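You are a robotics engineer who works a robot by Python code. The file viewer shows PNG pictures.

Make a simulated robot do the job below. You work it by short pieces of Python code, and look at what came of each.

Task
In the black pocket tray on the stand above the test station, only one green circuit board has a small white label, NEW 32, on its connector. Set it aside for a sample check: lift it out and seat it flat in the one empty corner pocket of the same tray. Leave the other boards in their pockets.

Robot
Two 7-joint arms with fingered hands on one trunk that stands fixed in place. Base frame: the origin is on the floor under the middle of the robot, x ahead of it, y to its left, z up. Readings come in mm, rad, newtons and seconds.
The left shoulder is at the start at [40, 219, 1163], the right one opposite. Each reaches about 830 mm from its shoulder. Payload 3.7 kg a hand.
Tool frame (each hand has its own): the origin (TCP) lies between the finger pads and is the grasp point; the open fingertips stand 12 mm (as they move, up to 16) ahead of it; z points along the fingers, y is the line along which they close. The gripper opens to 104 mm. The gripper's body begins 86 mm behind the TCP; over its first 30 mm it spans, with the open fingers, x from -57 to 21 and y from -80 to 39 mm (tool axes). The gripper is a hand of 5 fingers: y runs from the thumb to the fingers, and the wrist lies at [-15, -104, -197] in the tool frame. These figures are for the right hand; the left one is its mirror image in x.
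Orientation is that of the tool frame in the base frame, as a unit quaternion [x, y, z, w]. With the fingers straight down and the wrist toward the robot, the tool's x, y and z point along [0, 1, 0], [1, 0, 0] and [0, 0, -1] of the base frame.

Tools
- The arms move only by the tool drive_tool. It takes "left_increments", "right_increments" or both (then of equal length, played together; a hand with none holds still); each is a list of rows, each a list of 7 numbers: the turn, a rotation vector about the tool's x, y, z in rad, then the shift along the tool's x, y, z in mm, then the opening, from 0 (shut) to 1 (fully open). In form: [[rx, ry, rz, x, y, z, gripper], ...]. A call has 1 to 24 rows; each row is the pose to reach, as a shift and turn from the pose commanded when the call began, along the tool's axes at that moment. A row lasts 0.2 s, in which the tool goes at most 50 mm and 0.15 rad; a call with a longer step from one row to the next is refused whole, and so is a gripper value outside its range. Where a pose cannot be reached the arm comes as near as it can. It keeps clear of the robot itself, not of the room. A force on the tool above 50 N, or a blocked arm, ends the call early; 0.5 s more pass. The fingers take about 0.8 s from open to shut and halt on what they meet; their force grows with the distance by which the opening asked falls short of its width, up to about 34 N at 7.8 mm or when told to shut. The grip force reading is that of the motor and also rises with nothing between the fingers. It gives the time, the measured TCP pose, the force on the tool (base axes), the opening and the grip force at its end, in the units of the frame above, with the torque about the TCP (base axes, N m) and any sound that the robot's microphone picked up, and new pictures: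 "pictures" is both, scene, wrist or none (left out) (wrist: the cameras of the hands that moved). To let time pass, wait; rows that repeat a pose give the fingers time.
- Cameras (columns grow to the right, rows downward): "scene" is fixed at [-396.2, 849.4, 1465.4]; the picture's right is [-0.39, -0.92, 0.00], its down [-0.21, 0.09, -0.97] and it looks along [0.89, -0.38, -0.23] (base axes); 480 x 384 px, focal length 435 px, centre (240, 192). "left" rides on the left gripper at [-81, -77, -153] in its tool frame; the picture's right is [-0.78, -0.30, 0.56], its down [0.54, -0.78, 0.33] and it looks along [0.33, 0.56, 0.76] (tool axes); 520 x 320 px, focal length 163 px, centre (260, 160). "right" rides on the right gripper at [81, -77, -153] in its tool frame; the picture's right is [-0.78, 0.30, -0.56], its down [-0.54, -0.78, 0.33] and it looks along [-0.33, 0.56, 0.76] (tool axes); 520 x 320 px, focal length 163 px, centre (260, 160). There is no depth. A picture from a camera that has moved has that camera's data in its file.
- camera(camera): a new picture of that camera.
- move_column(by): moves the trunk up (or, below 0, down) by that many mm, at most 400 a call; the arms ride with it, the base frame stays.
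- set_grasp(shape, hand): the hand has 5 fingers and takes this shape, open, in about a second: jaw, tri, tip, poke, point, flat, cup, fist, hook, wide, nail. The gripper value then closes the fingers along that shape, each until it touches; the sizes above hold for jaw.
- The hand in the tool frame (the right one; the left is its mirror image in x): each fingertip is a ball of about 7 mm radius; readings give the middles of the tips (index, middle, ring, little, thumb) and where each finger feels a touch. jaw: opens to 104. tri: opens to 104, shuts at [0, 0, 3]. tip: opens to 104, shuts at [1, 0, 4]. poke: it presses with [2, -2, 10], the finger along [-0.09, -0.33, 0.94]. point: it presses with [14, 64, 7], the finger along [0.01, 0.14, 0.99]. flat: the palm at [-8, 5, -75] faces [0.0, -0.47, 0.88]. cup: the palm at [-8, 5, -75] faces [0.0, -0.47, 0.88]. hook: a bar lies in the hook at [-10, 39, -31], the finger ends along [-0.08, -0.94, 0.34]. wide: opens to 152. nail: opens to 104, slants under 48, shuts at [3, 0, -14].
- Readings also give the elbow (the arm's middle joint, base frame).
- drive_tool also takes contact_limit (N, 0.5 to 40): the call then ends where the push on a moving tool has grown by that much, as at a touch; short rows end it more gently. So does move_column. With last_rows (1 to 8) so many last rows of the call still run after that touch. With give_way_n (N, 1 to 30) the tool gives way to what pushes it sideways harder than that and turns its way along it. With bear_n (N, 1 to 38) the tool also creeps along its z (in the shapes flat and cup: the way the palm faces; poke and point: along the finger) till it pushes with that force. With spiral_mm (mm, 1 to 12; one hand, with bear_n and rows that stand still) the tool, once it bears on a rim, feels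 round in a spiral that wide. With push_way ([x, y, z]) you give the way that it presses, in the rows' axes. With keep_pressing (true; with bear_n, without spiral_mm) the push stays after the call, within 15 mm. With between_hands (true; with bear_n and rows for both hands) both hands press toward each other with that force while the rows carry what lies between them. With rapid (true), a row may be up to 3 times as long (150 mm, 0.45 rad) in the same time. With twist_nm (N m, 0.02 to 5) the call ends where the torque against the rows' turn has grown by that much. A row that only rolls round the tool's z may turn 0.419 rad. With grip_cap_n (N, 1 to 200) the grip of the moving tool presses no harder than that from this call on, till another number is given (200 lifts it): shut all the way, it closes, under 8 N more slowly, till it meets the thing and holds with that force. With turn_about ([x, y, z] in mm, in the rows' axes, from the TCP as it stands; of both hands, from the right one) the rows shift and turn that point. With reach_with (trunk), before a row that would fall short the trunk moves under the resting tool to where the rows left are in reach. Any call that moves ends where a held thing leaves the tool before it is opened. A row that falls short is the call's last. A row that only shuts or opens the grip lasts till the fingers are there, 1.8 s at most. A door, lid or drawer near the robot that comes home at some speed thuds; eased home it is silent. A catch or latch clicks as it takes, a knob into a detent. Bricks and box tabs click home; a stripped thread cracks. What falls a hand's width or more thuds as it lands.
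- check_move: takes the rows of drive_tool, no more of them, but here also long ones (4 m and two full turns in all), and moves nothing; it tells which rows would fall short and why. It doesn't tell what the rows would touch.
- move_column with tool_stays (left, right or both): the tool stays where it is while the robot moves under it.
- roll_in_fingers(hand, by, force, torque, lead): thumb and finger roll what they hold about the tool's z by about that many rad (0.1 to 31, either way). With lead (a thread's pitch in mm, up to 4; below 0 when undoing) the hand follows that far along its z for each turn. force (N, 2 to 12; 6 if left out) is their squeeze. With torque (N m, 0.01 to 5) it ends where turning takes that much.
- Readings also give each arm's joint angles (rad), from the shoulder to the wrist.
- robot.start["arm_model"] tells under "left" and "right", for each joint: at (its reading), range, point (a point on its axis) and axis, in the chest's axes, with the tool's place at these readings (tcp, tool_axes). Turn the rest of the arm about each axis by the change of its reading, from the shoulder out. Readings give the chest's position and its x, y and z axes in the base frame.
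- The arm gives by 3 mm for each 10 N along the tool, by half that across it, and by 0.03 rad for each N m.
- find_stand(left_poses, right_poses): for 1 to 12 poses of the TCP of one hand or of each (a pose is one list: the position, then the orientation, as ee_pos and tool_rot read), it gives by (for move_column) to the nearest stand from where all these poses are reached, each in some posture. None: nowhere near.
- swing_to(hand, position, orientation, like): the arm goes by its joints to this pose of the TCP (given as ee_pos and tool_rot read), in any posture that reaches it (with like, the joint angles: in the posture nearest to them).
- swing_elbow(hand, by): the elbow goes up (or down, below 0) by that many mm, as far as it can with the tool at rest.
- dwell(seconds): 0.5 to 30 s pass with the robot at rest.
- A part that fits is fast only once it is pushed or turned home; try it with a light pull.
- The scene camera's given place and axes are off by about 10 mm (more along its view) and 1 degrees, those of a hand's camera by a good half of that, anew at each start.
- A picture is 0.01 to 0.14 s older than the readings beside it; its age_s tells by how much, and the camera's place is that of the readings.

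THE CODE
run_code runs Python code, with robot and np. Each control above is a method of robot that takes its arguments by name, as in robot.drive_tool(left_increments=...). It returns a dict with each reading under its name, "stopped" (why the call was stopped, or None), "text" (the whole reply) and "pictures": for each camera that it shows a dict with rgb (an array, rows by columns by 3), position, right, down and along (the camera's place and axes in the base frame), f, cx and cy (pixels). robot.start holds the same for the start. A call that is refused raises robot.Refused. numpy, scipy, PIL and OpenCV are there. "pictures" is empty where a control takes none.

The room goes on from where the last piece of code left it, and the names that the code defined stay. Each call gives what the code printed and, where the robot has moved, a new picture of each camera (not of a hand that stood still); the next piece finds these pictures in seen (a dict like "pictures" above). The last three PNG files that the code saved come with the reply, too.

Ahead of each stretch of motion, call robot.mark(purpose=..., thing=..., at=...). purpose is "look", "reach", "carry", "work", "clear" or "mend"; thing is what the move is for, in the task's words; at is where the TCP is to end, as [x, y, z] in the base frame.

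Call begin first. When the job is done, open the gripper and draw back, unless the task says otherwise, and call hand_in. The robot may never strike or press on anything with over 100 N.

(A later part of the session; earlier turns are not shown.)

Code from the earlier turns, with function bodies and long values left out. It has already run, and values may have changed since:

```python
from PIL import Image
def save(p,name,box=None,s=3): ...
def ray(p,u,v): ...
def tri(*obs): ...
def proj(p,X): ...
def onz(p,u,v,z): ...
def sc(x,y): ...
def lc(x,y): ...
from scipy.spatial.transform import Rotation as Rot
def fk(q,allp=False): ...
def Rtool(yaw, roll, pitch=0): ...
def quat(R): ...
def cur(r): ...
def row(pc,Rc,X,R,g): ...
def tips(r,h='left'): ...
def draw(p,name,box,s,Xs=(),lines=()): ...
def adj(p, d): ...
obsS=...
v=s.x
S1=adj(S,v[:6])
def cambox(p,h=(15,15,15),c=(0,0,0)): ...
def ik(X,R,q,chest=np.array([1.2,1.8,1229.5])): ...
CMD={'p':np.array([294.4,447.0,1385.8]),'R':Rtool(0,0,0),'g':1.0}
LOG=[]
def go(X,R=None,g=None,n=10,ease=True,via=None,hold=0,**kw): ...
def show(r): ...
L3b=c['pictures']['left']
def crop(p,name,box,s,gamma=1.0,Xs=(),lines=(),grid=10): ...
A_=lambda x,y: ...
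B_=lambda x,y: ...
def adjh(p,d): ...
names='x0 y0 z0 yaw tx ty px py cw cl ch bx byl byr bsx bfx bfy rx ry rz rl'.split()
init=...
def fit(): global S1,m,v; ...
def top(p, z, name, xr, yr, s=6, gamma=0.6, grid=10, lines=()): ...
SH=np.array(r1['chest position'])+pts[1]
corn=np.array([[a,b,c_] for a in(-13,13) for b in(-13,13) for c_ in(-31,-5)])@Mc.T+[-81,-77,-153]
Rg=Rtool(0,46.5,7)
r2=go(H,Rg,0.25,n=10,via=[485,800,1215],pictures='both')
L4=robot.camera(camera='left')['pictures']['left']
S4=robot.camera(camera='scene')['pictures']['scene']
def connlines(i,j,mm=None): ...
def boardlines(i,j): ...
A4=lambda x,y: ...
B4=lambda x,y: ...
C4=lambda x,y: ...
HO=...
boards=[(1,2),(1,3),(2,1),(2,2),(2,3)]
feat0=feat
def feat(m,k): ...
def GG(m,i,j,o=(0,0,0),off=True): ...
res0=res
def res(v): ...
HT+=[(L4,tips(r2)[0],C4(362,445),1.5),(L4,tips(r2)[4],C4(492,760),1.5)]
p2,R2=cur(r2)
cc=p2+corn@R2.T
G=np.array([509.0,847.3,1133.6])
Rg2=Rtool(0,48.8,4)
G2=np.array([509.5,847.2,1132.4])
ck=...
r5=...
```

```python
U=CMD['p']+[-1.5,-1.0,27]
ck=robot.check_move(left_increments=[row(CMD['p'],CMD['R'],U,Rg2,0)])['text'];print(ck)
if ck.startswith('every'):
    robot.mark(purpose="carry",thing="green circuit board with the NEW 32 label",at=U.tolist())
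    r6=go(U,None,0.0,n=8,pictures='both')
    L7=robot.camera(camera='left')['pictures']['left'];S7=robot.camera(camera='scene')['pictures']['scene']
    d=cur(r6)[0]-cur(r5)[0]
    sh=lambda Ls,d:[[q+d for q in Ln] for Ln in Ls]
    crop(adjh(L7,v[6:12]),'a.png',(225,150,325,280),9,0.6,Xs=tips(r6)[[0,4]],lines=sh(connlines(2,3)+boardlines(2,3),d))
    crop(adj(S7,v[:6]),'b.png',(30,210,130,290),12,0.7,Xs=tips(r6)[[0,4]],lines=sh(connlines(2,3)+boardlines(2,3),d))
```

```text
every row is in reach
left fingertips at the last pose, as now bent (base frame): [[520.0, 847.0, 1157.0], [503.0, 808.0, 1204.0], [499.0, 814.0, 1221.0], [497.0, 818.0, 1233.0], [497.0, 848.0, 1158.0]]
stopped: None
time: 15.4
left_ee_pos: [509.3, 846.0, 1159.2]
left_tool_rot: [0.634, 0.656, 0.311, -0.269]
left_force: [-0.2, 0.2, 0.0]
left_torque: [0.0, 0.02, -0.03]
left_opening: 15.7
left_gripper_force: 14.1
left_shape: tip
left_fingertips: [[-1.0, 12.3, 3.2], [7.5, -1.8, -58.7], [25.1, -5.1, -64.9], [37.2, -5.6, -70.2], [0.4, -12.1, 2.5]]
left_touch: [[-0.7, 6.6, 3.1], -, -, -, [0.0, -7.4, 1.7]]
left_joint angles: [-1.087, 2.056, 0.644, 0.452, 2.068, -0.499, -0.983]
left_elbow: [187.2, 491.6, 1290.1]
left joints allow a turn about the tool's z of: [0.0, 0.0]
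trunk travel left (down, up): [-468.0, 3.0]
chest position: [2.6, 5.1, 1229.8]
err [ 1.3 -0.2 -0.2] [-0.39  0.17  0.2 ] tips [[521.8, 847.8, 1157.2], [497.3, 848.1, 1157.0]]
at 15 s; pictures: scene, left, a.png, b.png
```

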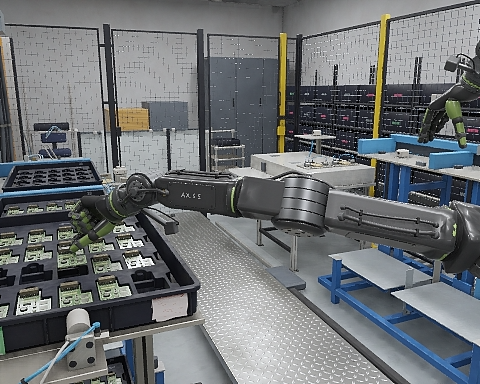

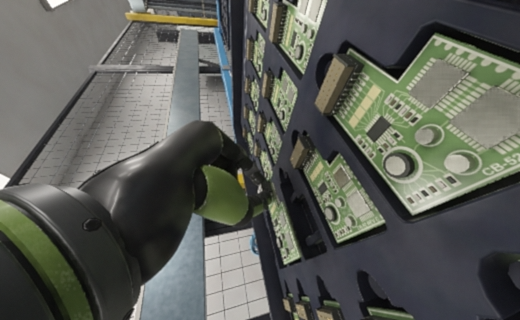

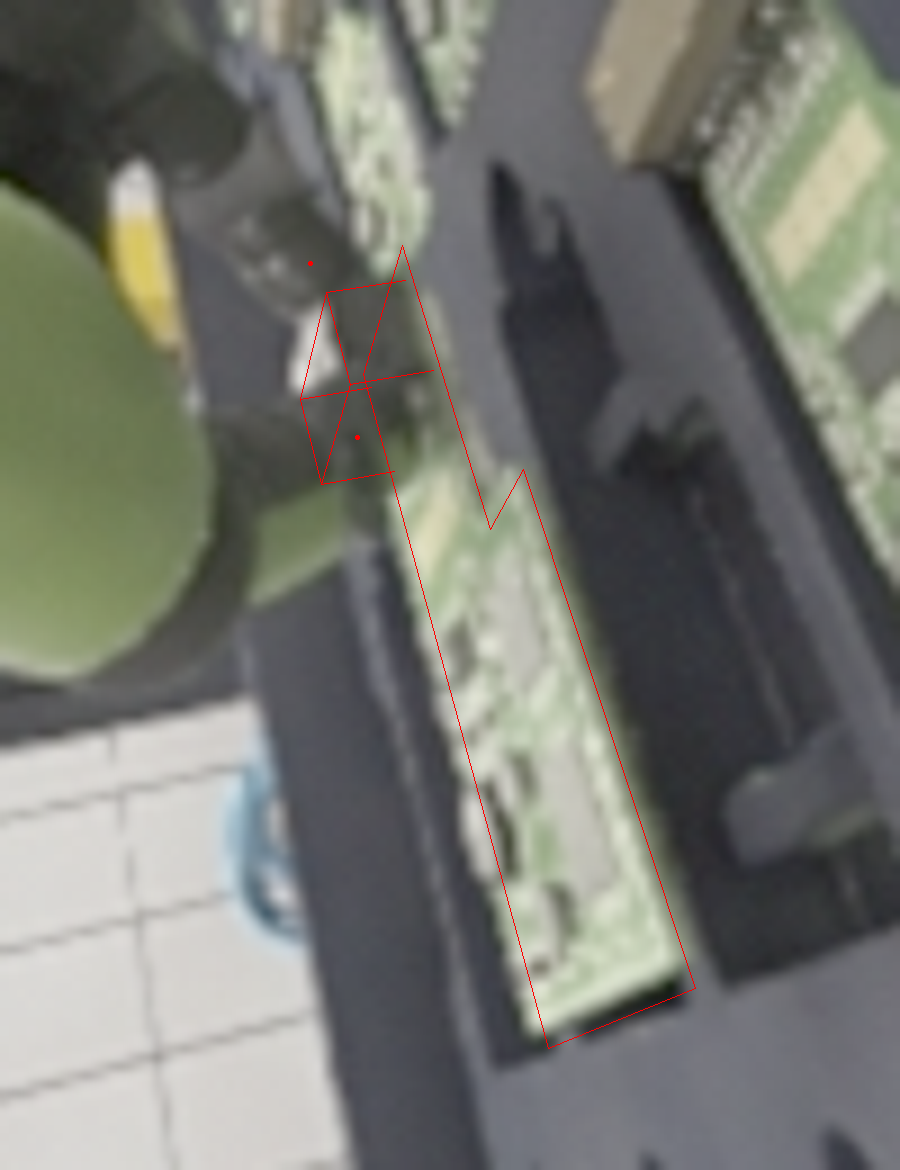

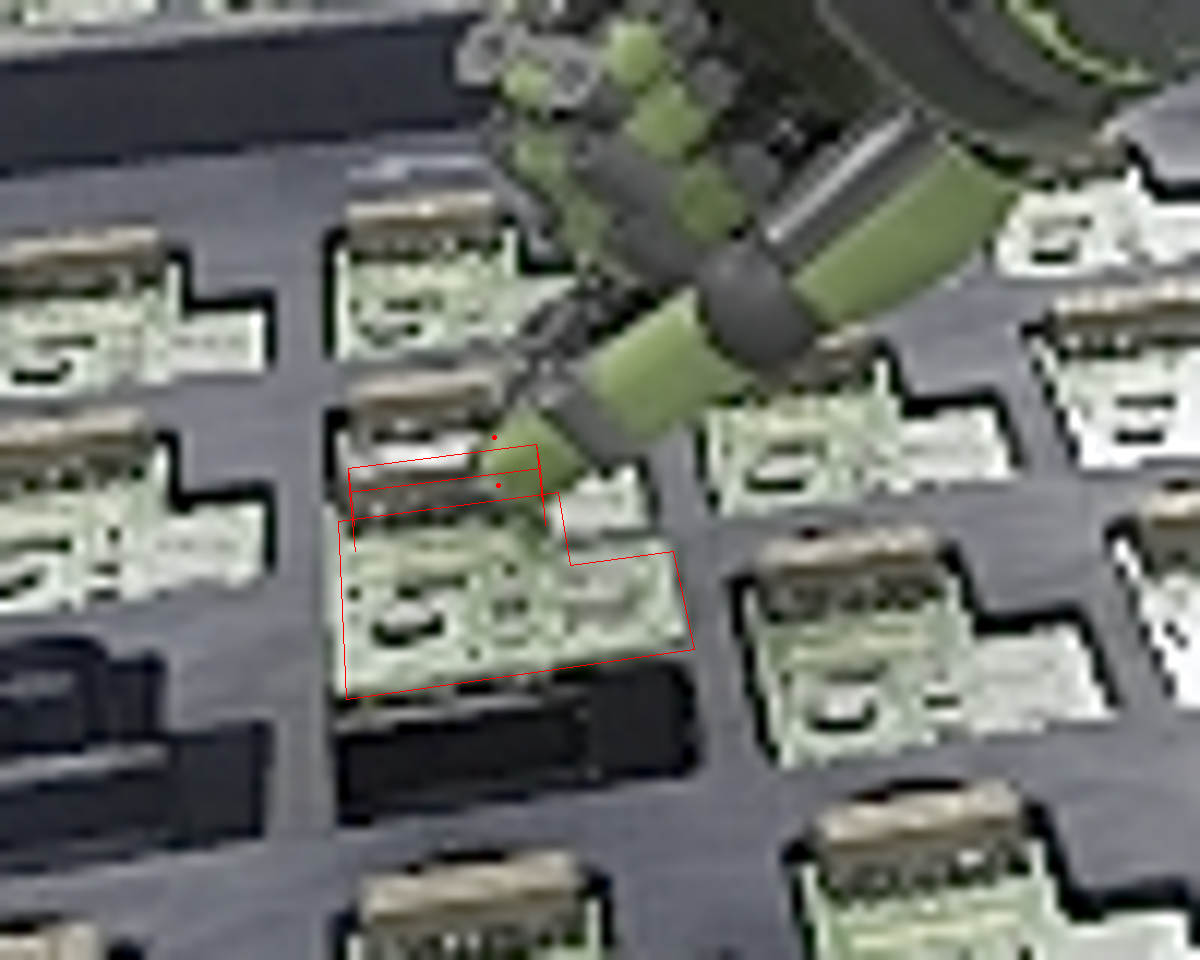

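```python
D1=np.array([389.8,717.8,1146.])
via=np.array([415,745,1182.])
a=CMD['p']
ck=robot.check_move(left_increments=[row(a,Rg2,(1-t)**2*a+2*t*(1-t)*via+t*t*D1,Rg2,0) for t in np.linspace(.1,1,10)]+[row(a,Rg2,D1-[0,0,14],Rg2,0)])['text'];print(ck)
if ck.startswith('every'):
    robot.mark(purpose="carry",thing="green circuit board with the NEW 32 label",at=D1.tolist())
    r7=go(D1,None,0.0,n=16,via=via,pictures='both')
    L8=robot.camera(camera='left')['pictures']['left'];S8=robot.camera(camera='scene')['pictures']['scene']
    d=cur(r7)[0]-cur(r5)[0]
    def pocketlines(i,j):
        Q=[(m['pnx'],m['pl']),(m['pnx'],m['pr']),(m['bsx']+3,m['pr']),(m['bsx']+3,m['pfr']),(m['pfx'],m['pfr']),(m['pfx'],m['pl']),(m['pnx'],m['pl'])]
        return [[GG(m,i,j,(a,b,m['sz']),off=False) for a,b in Q]]
    crop(adjh(L8,v[6:12]),'a.png',(225,150,345,290),9,0.6,lines=sh(boardlines(2,3),d)+pocketlines(1,1))
    crop(adj(S8,v[:6]),'b.png',(100,230,200,310),12,0.7,lines=sh(boardlines(2,3),d)+pocketlines(1,1))
```

```text
every row is in reach
left fingertips at the last pose, as now bent (base frame): [[402.0, 719.0, 1130.0], [385.0, 679.0, 1177.0], [381.0, 685.0, 1193.0], [379.0, 689.0, 1206.0], [378.0, 719.0, 1130.0]]
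stopped: None
time: 19.1
left_ee_pos: [389.4, 716.5, 1145.7]
left_tool_rot: [0.634, 0.656, 0.311, -0.269]
left_force: [0.9, 1.3, -0.8]
left_torque: [0.0, 0.0, -0.03]
left_opening: 15.7
left_gripper_force: 13.9
left_shape: tip
left_fingertips: [[-1.0, 12.3, 3.2], [7.5, -1.8, -58.7], [25.1, -5.1, -64.9], [37.2, -5.6, -70.2], [0.4, -12.1, 2.5]]
left_touch: [[-0.9, 6.0, 3.1], -, -, -, [-0.9, -7.4, 1.8]]
left_joint angles: [0.387, 2.063, -0.714, 1.714, 0.89, -0.553, 0.318]
left_elbow: [1.8, 503.3, 1367.0]
left joints allow a turn about the tool's z of: [0.175, -2.094]
trunk travel left (down, up): [-468.0, 3.0]
chest position: [1.8, 2.8, 1231.6]
err [-0.4 -1.3 -0.3] [-0.39  0.17  0.2 ] tips [[401.9, 718.3, 1143.7], [377.4, 718.6, 1143.5]]
at 19 s; pictures: scene, left, a.png, b.png
```

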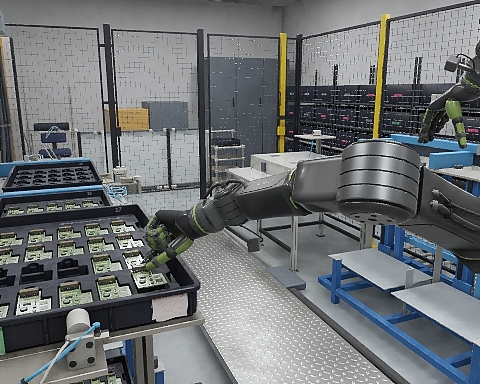

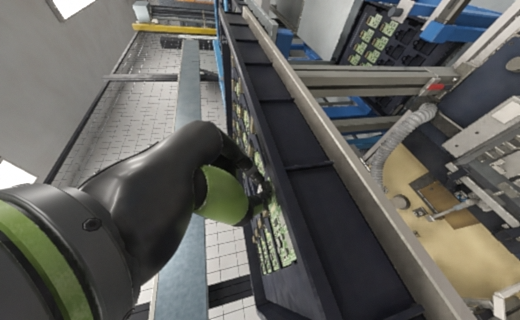

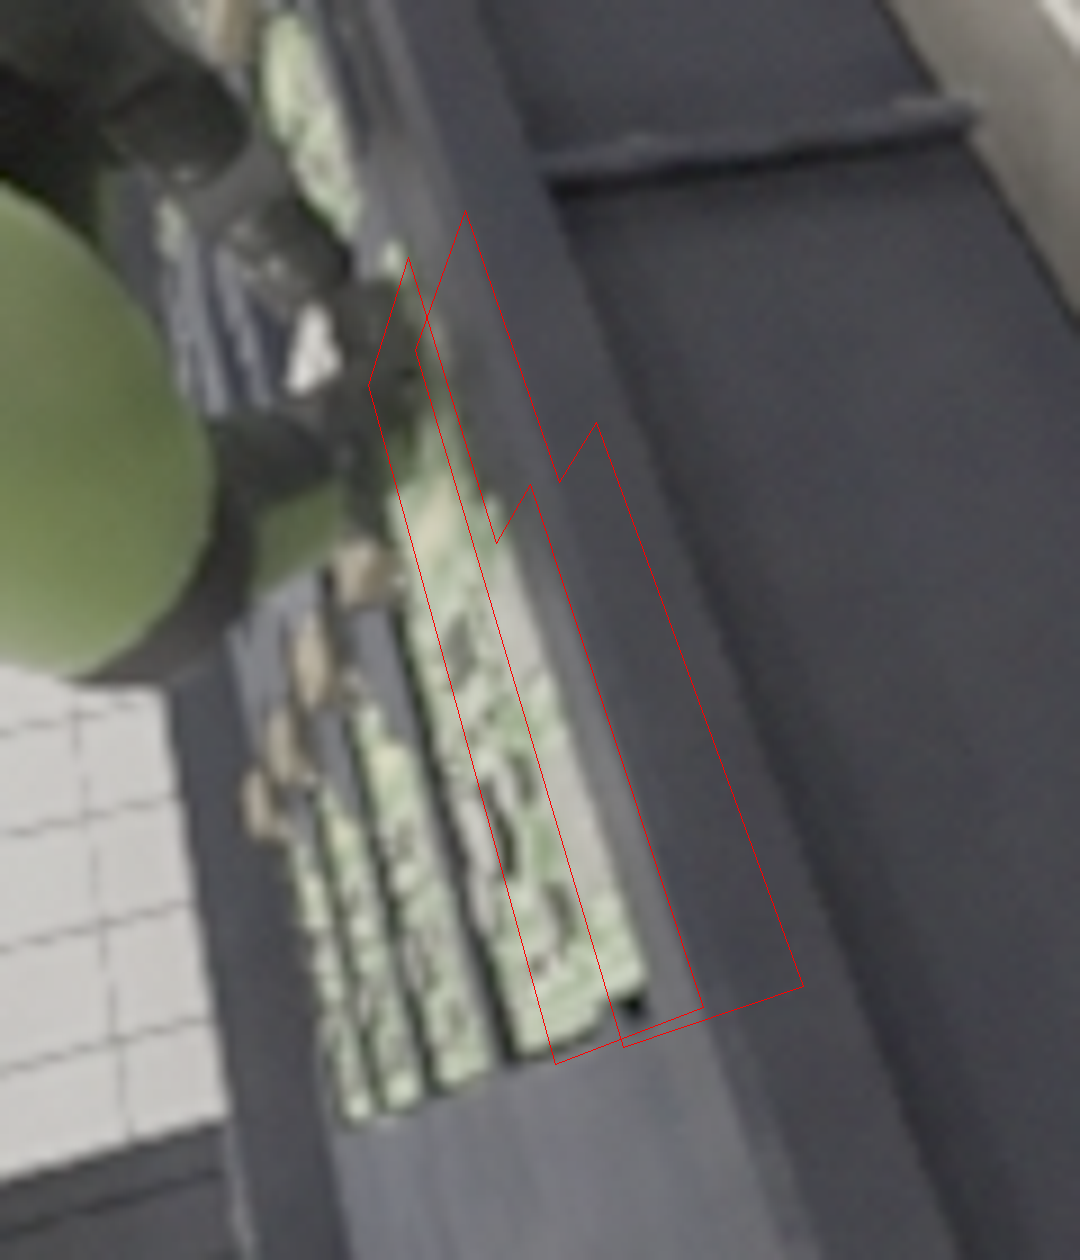

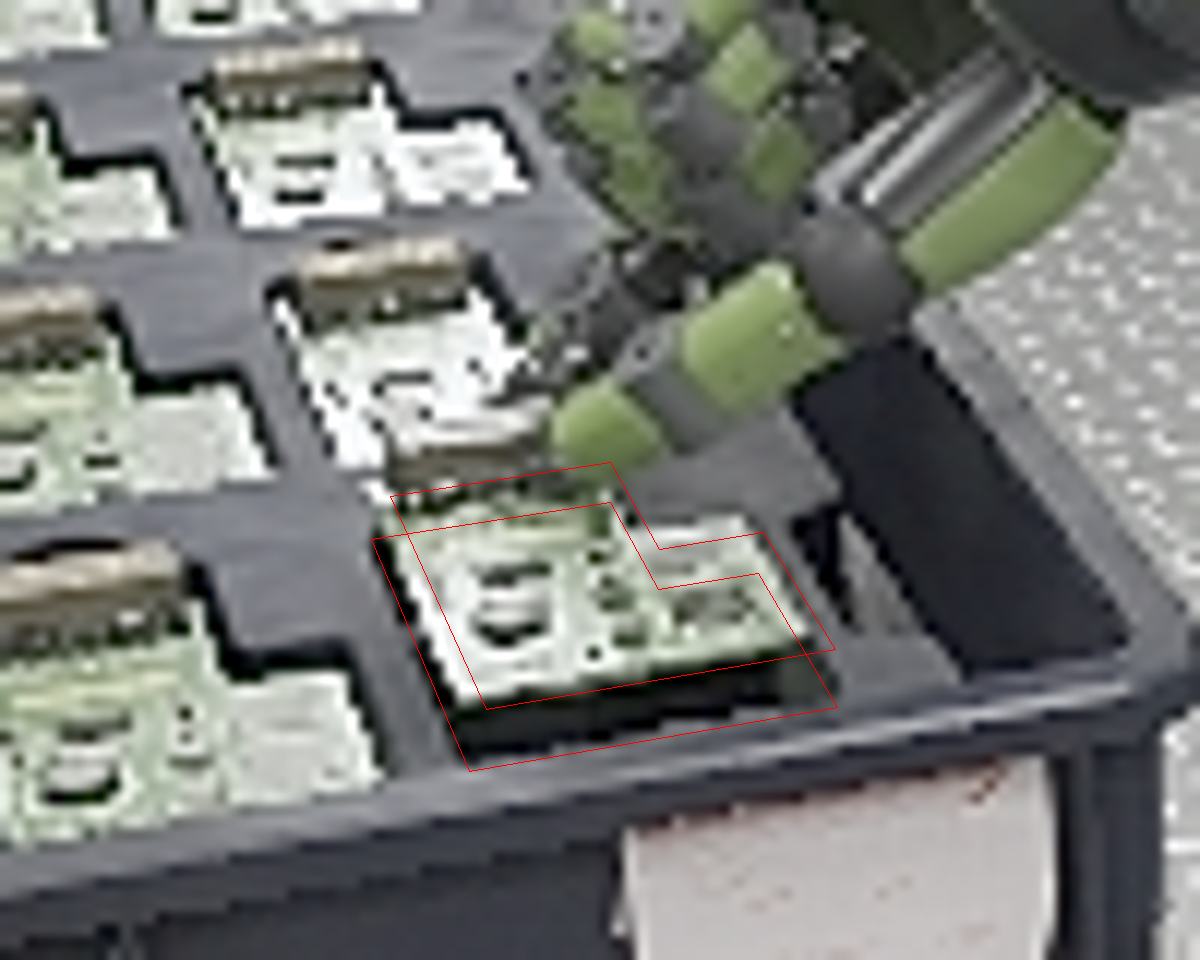

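```python
def avg(cam,n=5):
    ps=[robot.camera(camera=cam)['pictures'][cam] for _ in range(n)];p=dict(ps[0]);p['rgb']=np.mean([q['rgb'].astype(float) for q in ps],0);return p
S8=avg('scene');L8=avg('left')
zs=m['z0']+m['sz'];zb=m['z0']-m['ch']+d[2]+0.7
print(zs,zb,d)
def both(ims,name):
    ims=[Image.open(i) for i in ims];W=sum(i.width for i in ims);o=Image.new('RGB',(W,max(i.height for i in ims)));x=0
    for i in ims: o.paste(i,(x,0));x+=i.width
    o.save(name)
top(adj(S4,v[:6]),zs,'/tmp/1.png',(300,425),(680,765),8,0.5,lines=pocketlines(1,1))
top(adj(S8,v[:6]),zb,'/tmp/2.png',(300,425),(680,765),8,1.0,lines=pocketlines(1,1))
both(['/tmp/1.png','/tmp/2.png'],'a.png')
top(adjh(L3b,v[6:12]),zs,'/tmp/1.png',(300,425),(680,765),8,0.5,lines=pocketlines(1,1))
top(adjh(L7,v[6:12]),m['z0']-m['ch']+(cur(r6)[0]-cur(r5)[0])[2]+0.7,'/tmp/2.png',(420,545),(810,895),8,1.0,lines=sh(boardlines(2,3),cur(r6)[0]-cur(r5)[0]))
both(['/tmp/1.png','/tmp/2.png'],'b.png')
crop(adjh(L8,v[6:12]),'c.png',(255,235,315,285),22,0.6,lines=pocketlines(1,1)+pocketlines(1,2)+boardlines(1,2))
```

```text
1124.8332044117642 1134.5909391261528 [-121.8 -131.6   12. ]
at 19 s; pictures: 2.png, b.png, c.png
```

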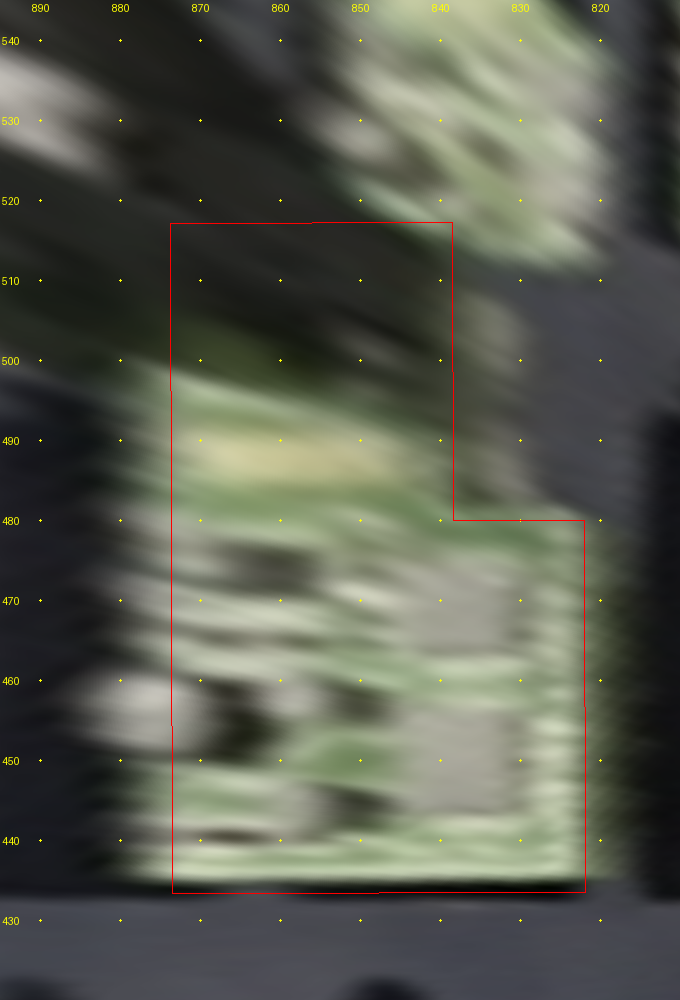

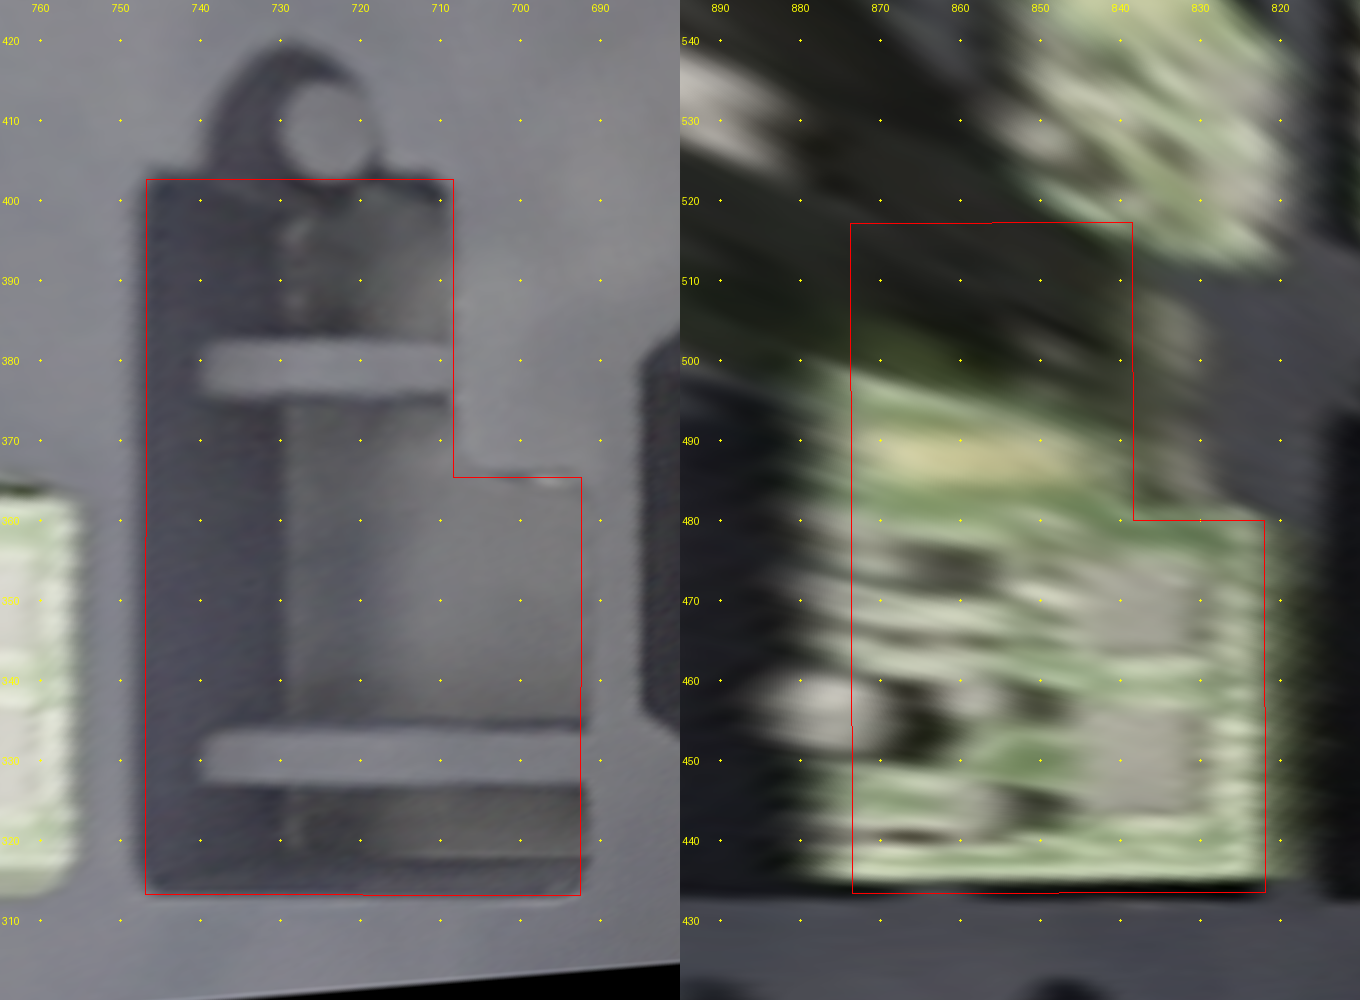

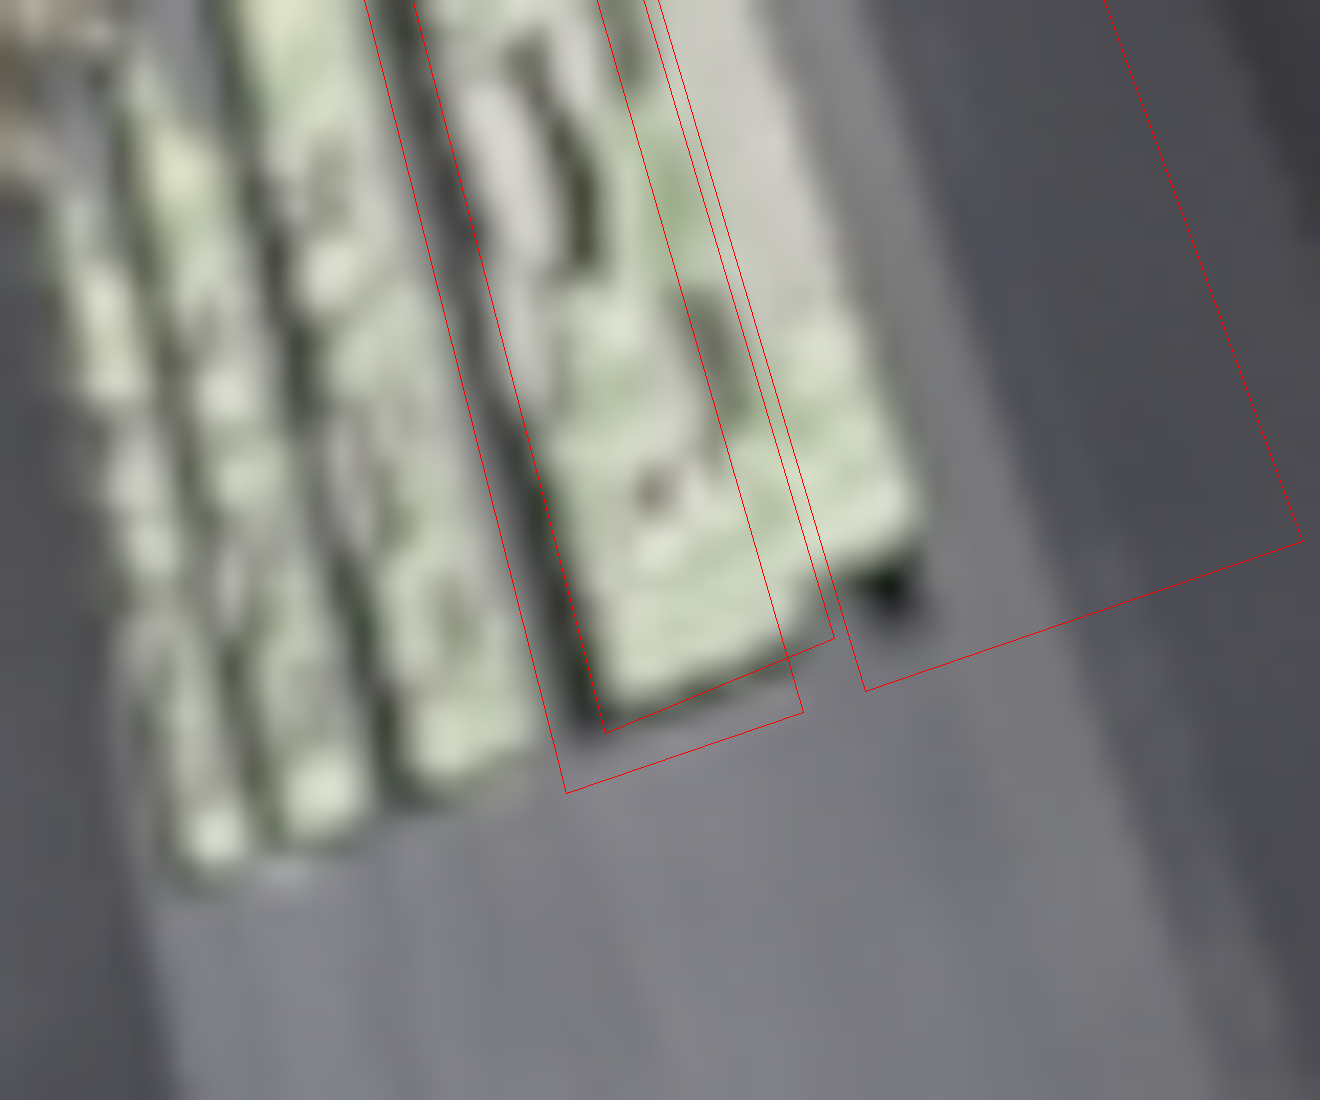

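```python
L8a=adjh(L8,v[6:12]);Cc_=lambda x,y:(255+x/22,235+y/22)
print('cam',L8a['position'].round(1))
for n,xy,z in [('pocket2 L',(590,752),zs),('pocket2 R',(780,680),zs),('pocket1',(905,630),zs),('held a',(835,570),zb),('held b',(905,543),zb),('r1c2 board',(630,708),zs-3),('r1c2 board b',(760,655),zs-3)]:
    print(n,onz(L8a,*Cc_(*xy),z).round(1))
top(adj(S4,v[:6]),zs,'/tmp/s1.png',(300,425),(680,765),8,0.5,lines=pocketlines(1,1))
top(adj(S8,v[:6]),zb,'/tmp/s2.png',(300,425),(680,765),8,1.0,lines=pocketlines(1,1))
both(['/tmp/s1.png','/tmp/s2.png'],'a.png')
top(adj(S4,v[:6]),zs-3,'b.png',(300,545),(680,890),5,1.0,lines=sum([pocketlines(i,j) for i in(1,2) for j in(1,2,3)],[]))
crop(S8,'c.png',(120,255,180,300),22,0.8)
```

```text
cam [ 310.4  553.2 1184.3]
pocket2 L [ 314.9  804.8 1124.8]
pocket2 R [ 314.8  761.  1124.8]
pocket1 [ 314.9  739.  1124.8]
held a [ 316.8  714.9 1134.6]
held b [ 316.6  705.3 1134.6]
r1c2 board [ 316.4  804.5 1121.8]
r1c2 board b [ 316.4  773.8 1121.8]
at 19 s; pictures: a.png, b.png, c.png
```

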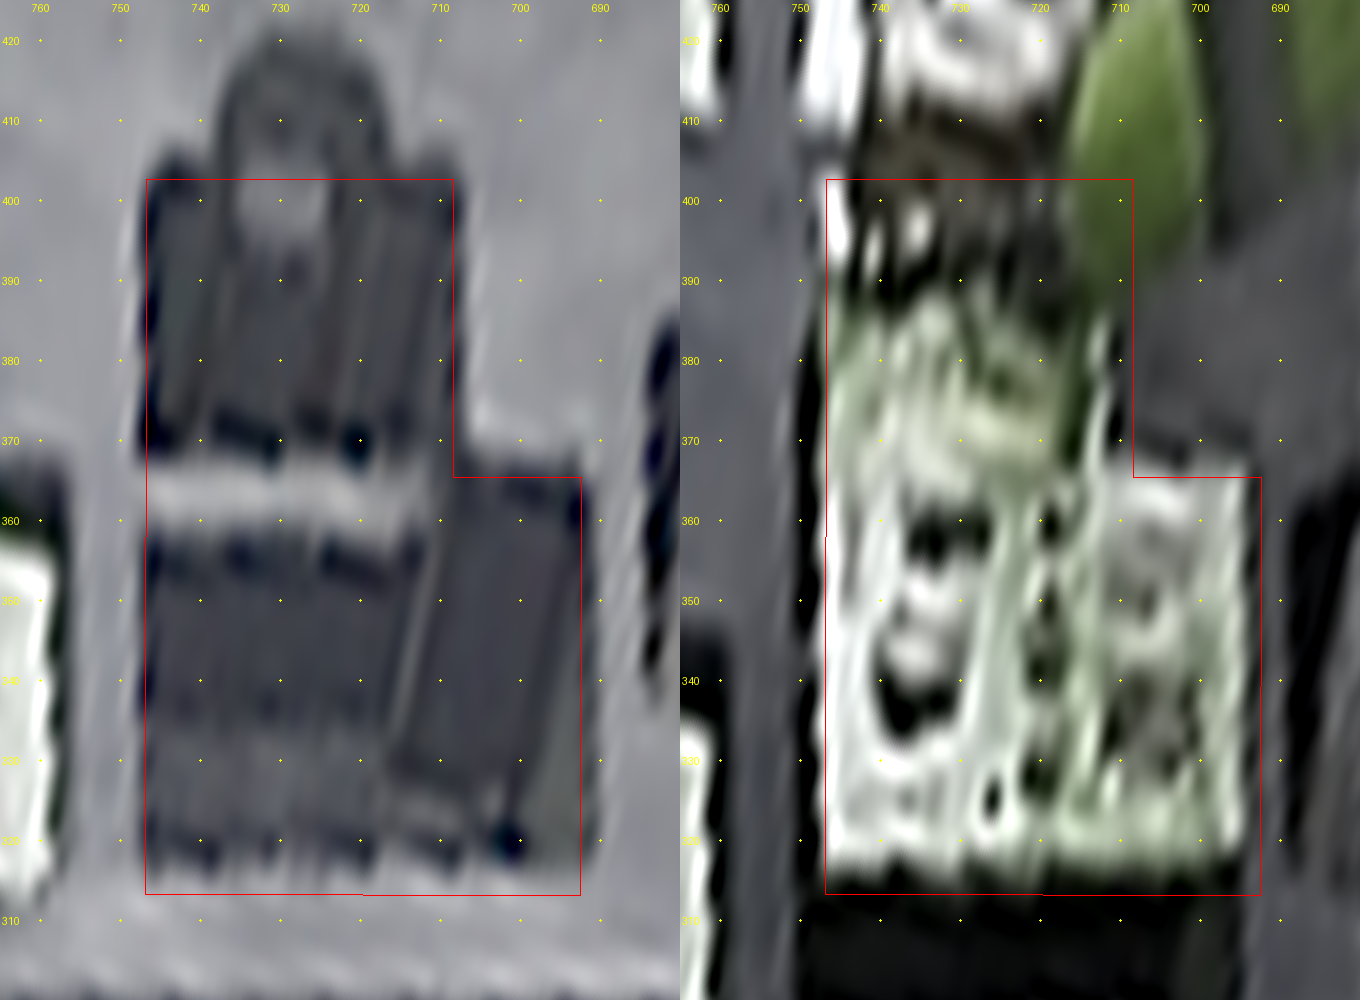

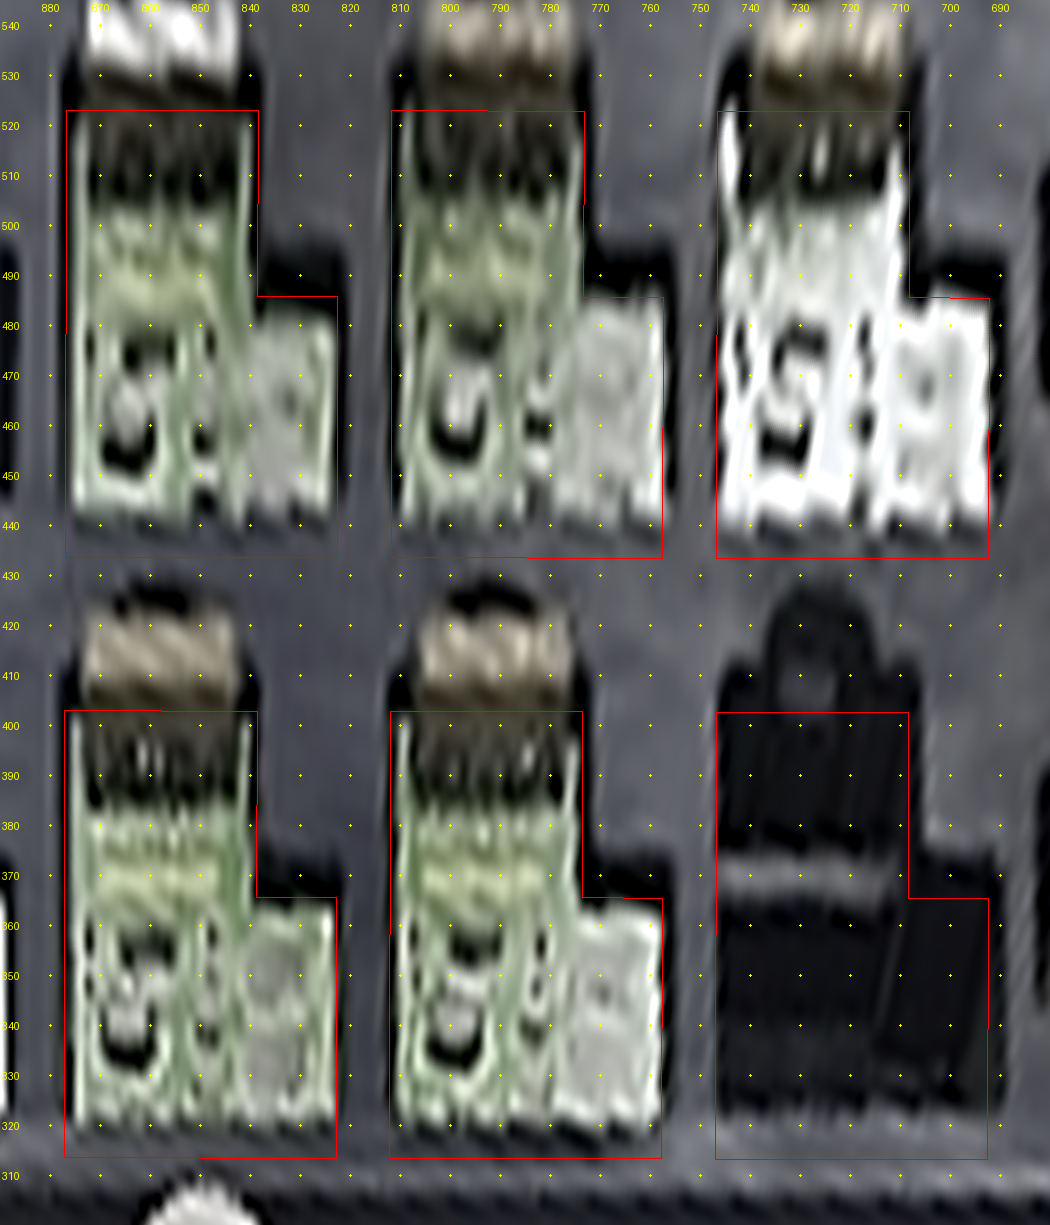

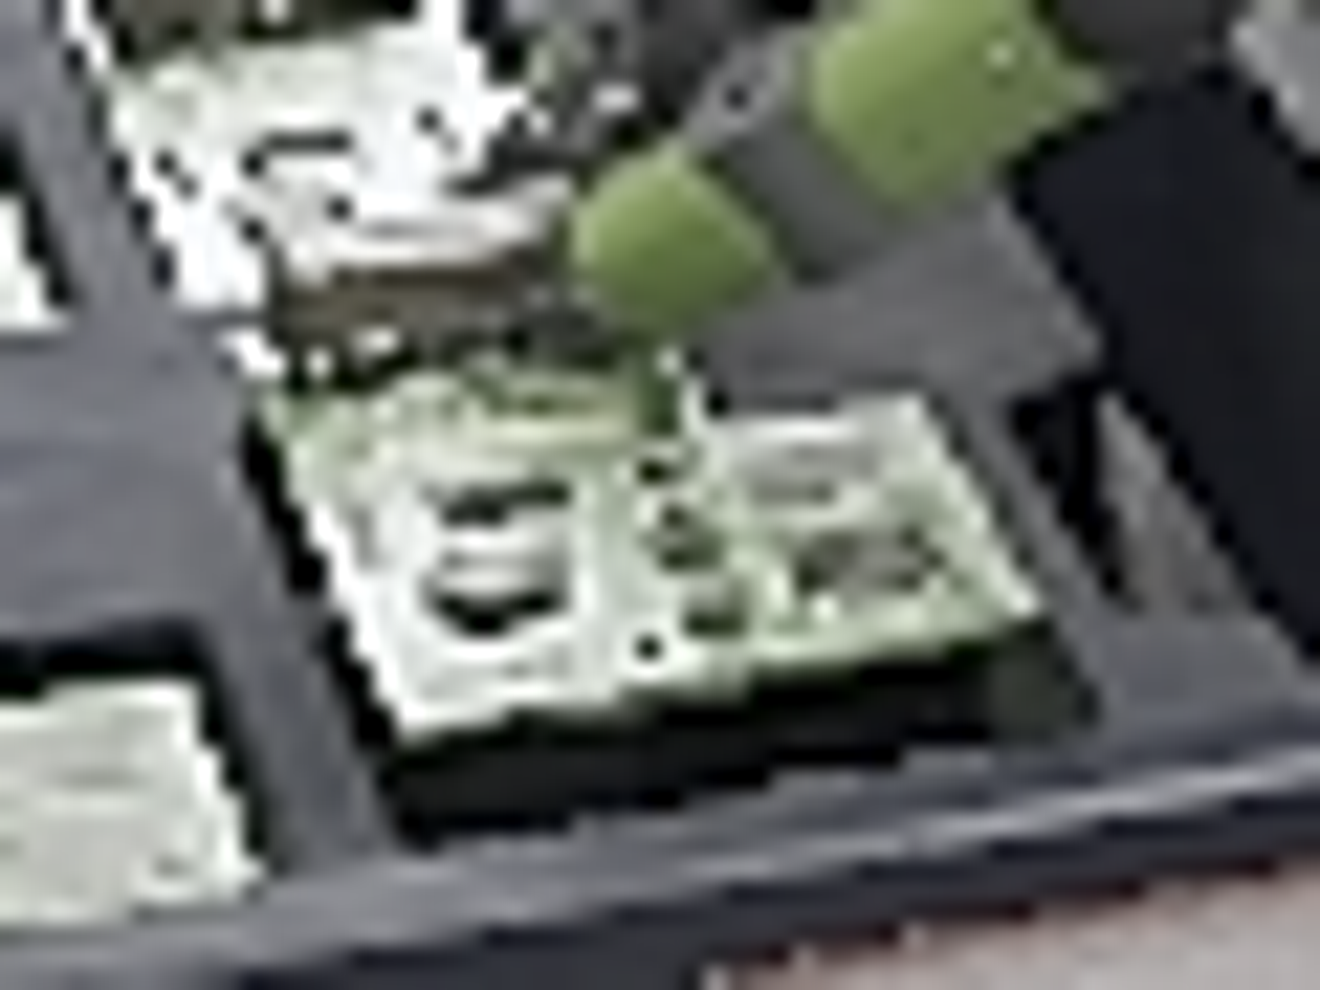

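```python
D2=np.array([390.6,715.7,1133.2])
robot.mark(purpose="carry",thing="green circuit board with the NEW 32 label",at=D2.tolist())
r8=go(D2,None,0.0,n=9,via=[390.8,715.2,1141],hold=2,contact_limit=2.5,pictures='both')
S9=avg('scene',3);L9=avg('left',3)
crop(S9,'a.png',(90,240,190,310),13,0.8)
top(adj(S9,v[:6]),zs-3,'b.png',(300,435),(680,825),8,1.0,lines=sum([pocketlines(1,j) for j in(1,2)],[]))
crop(adjh(L9,v[6:12]),'c.png',(235,170,315,285),10,0.6)
```

```text
stopped: None
time: 22.2
left_ee_pos: [391.2, 715.5, 1133.3]
left_tool_rot: [0.634, 0.655, 0.311, -0.268]
left_force: [-0.1, 0.9, -0.7]
left_mean force: [-0.14, 0.28, -0.33]
left_torque: [0.0, 0.02, 0.01]
left_opening: 15.7
left_gripper_force: 14.1
left_shape: tip
left_fingertips: [[-1.0, 12.3, 3.2], [7.5, -1.8, -58.7], [25.1, -5.1, -64.9], [37.2, -5.6, -70.2], [0.4, -12.1, 2.5]]
left_touch: [[-1.6, 7.2, 2.4], -, -, -, [0.3, -6.6, 2.1]]
left_joint angles: [0.401, 2.03, -0.73, 1.721, 0.833, -0.569, 0.351]
left_elbow: [3.4, 506.7, 1354.9]
left joints allow a turn about the tool's z of: [0.175, -2.094]
trunk travel left (down, up): [-468.0, 3.0]
chest position: [1.7, 2.8, 1231.6]
err [ 0.6 -0.2  0.1] [-0.43  0.12  0.1 ] tips [[403.7, 717.3, 1131.3], [379.2, 717.6, 1131.1]]
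at 22 s; pictures: scene, left, a.png, b.png, c.png
```

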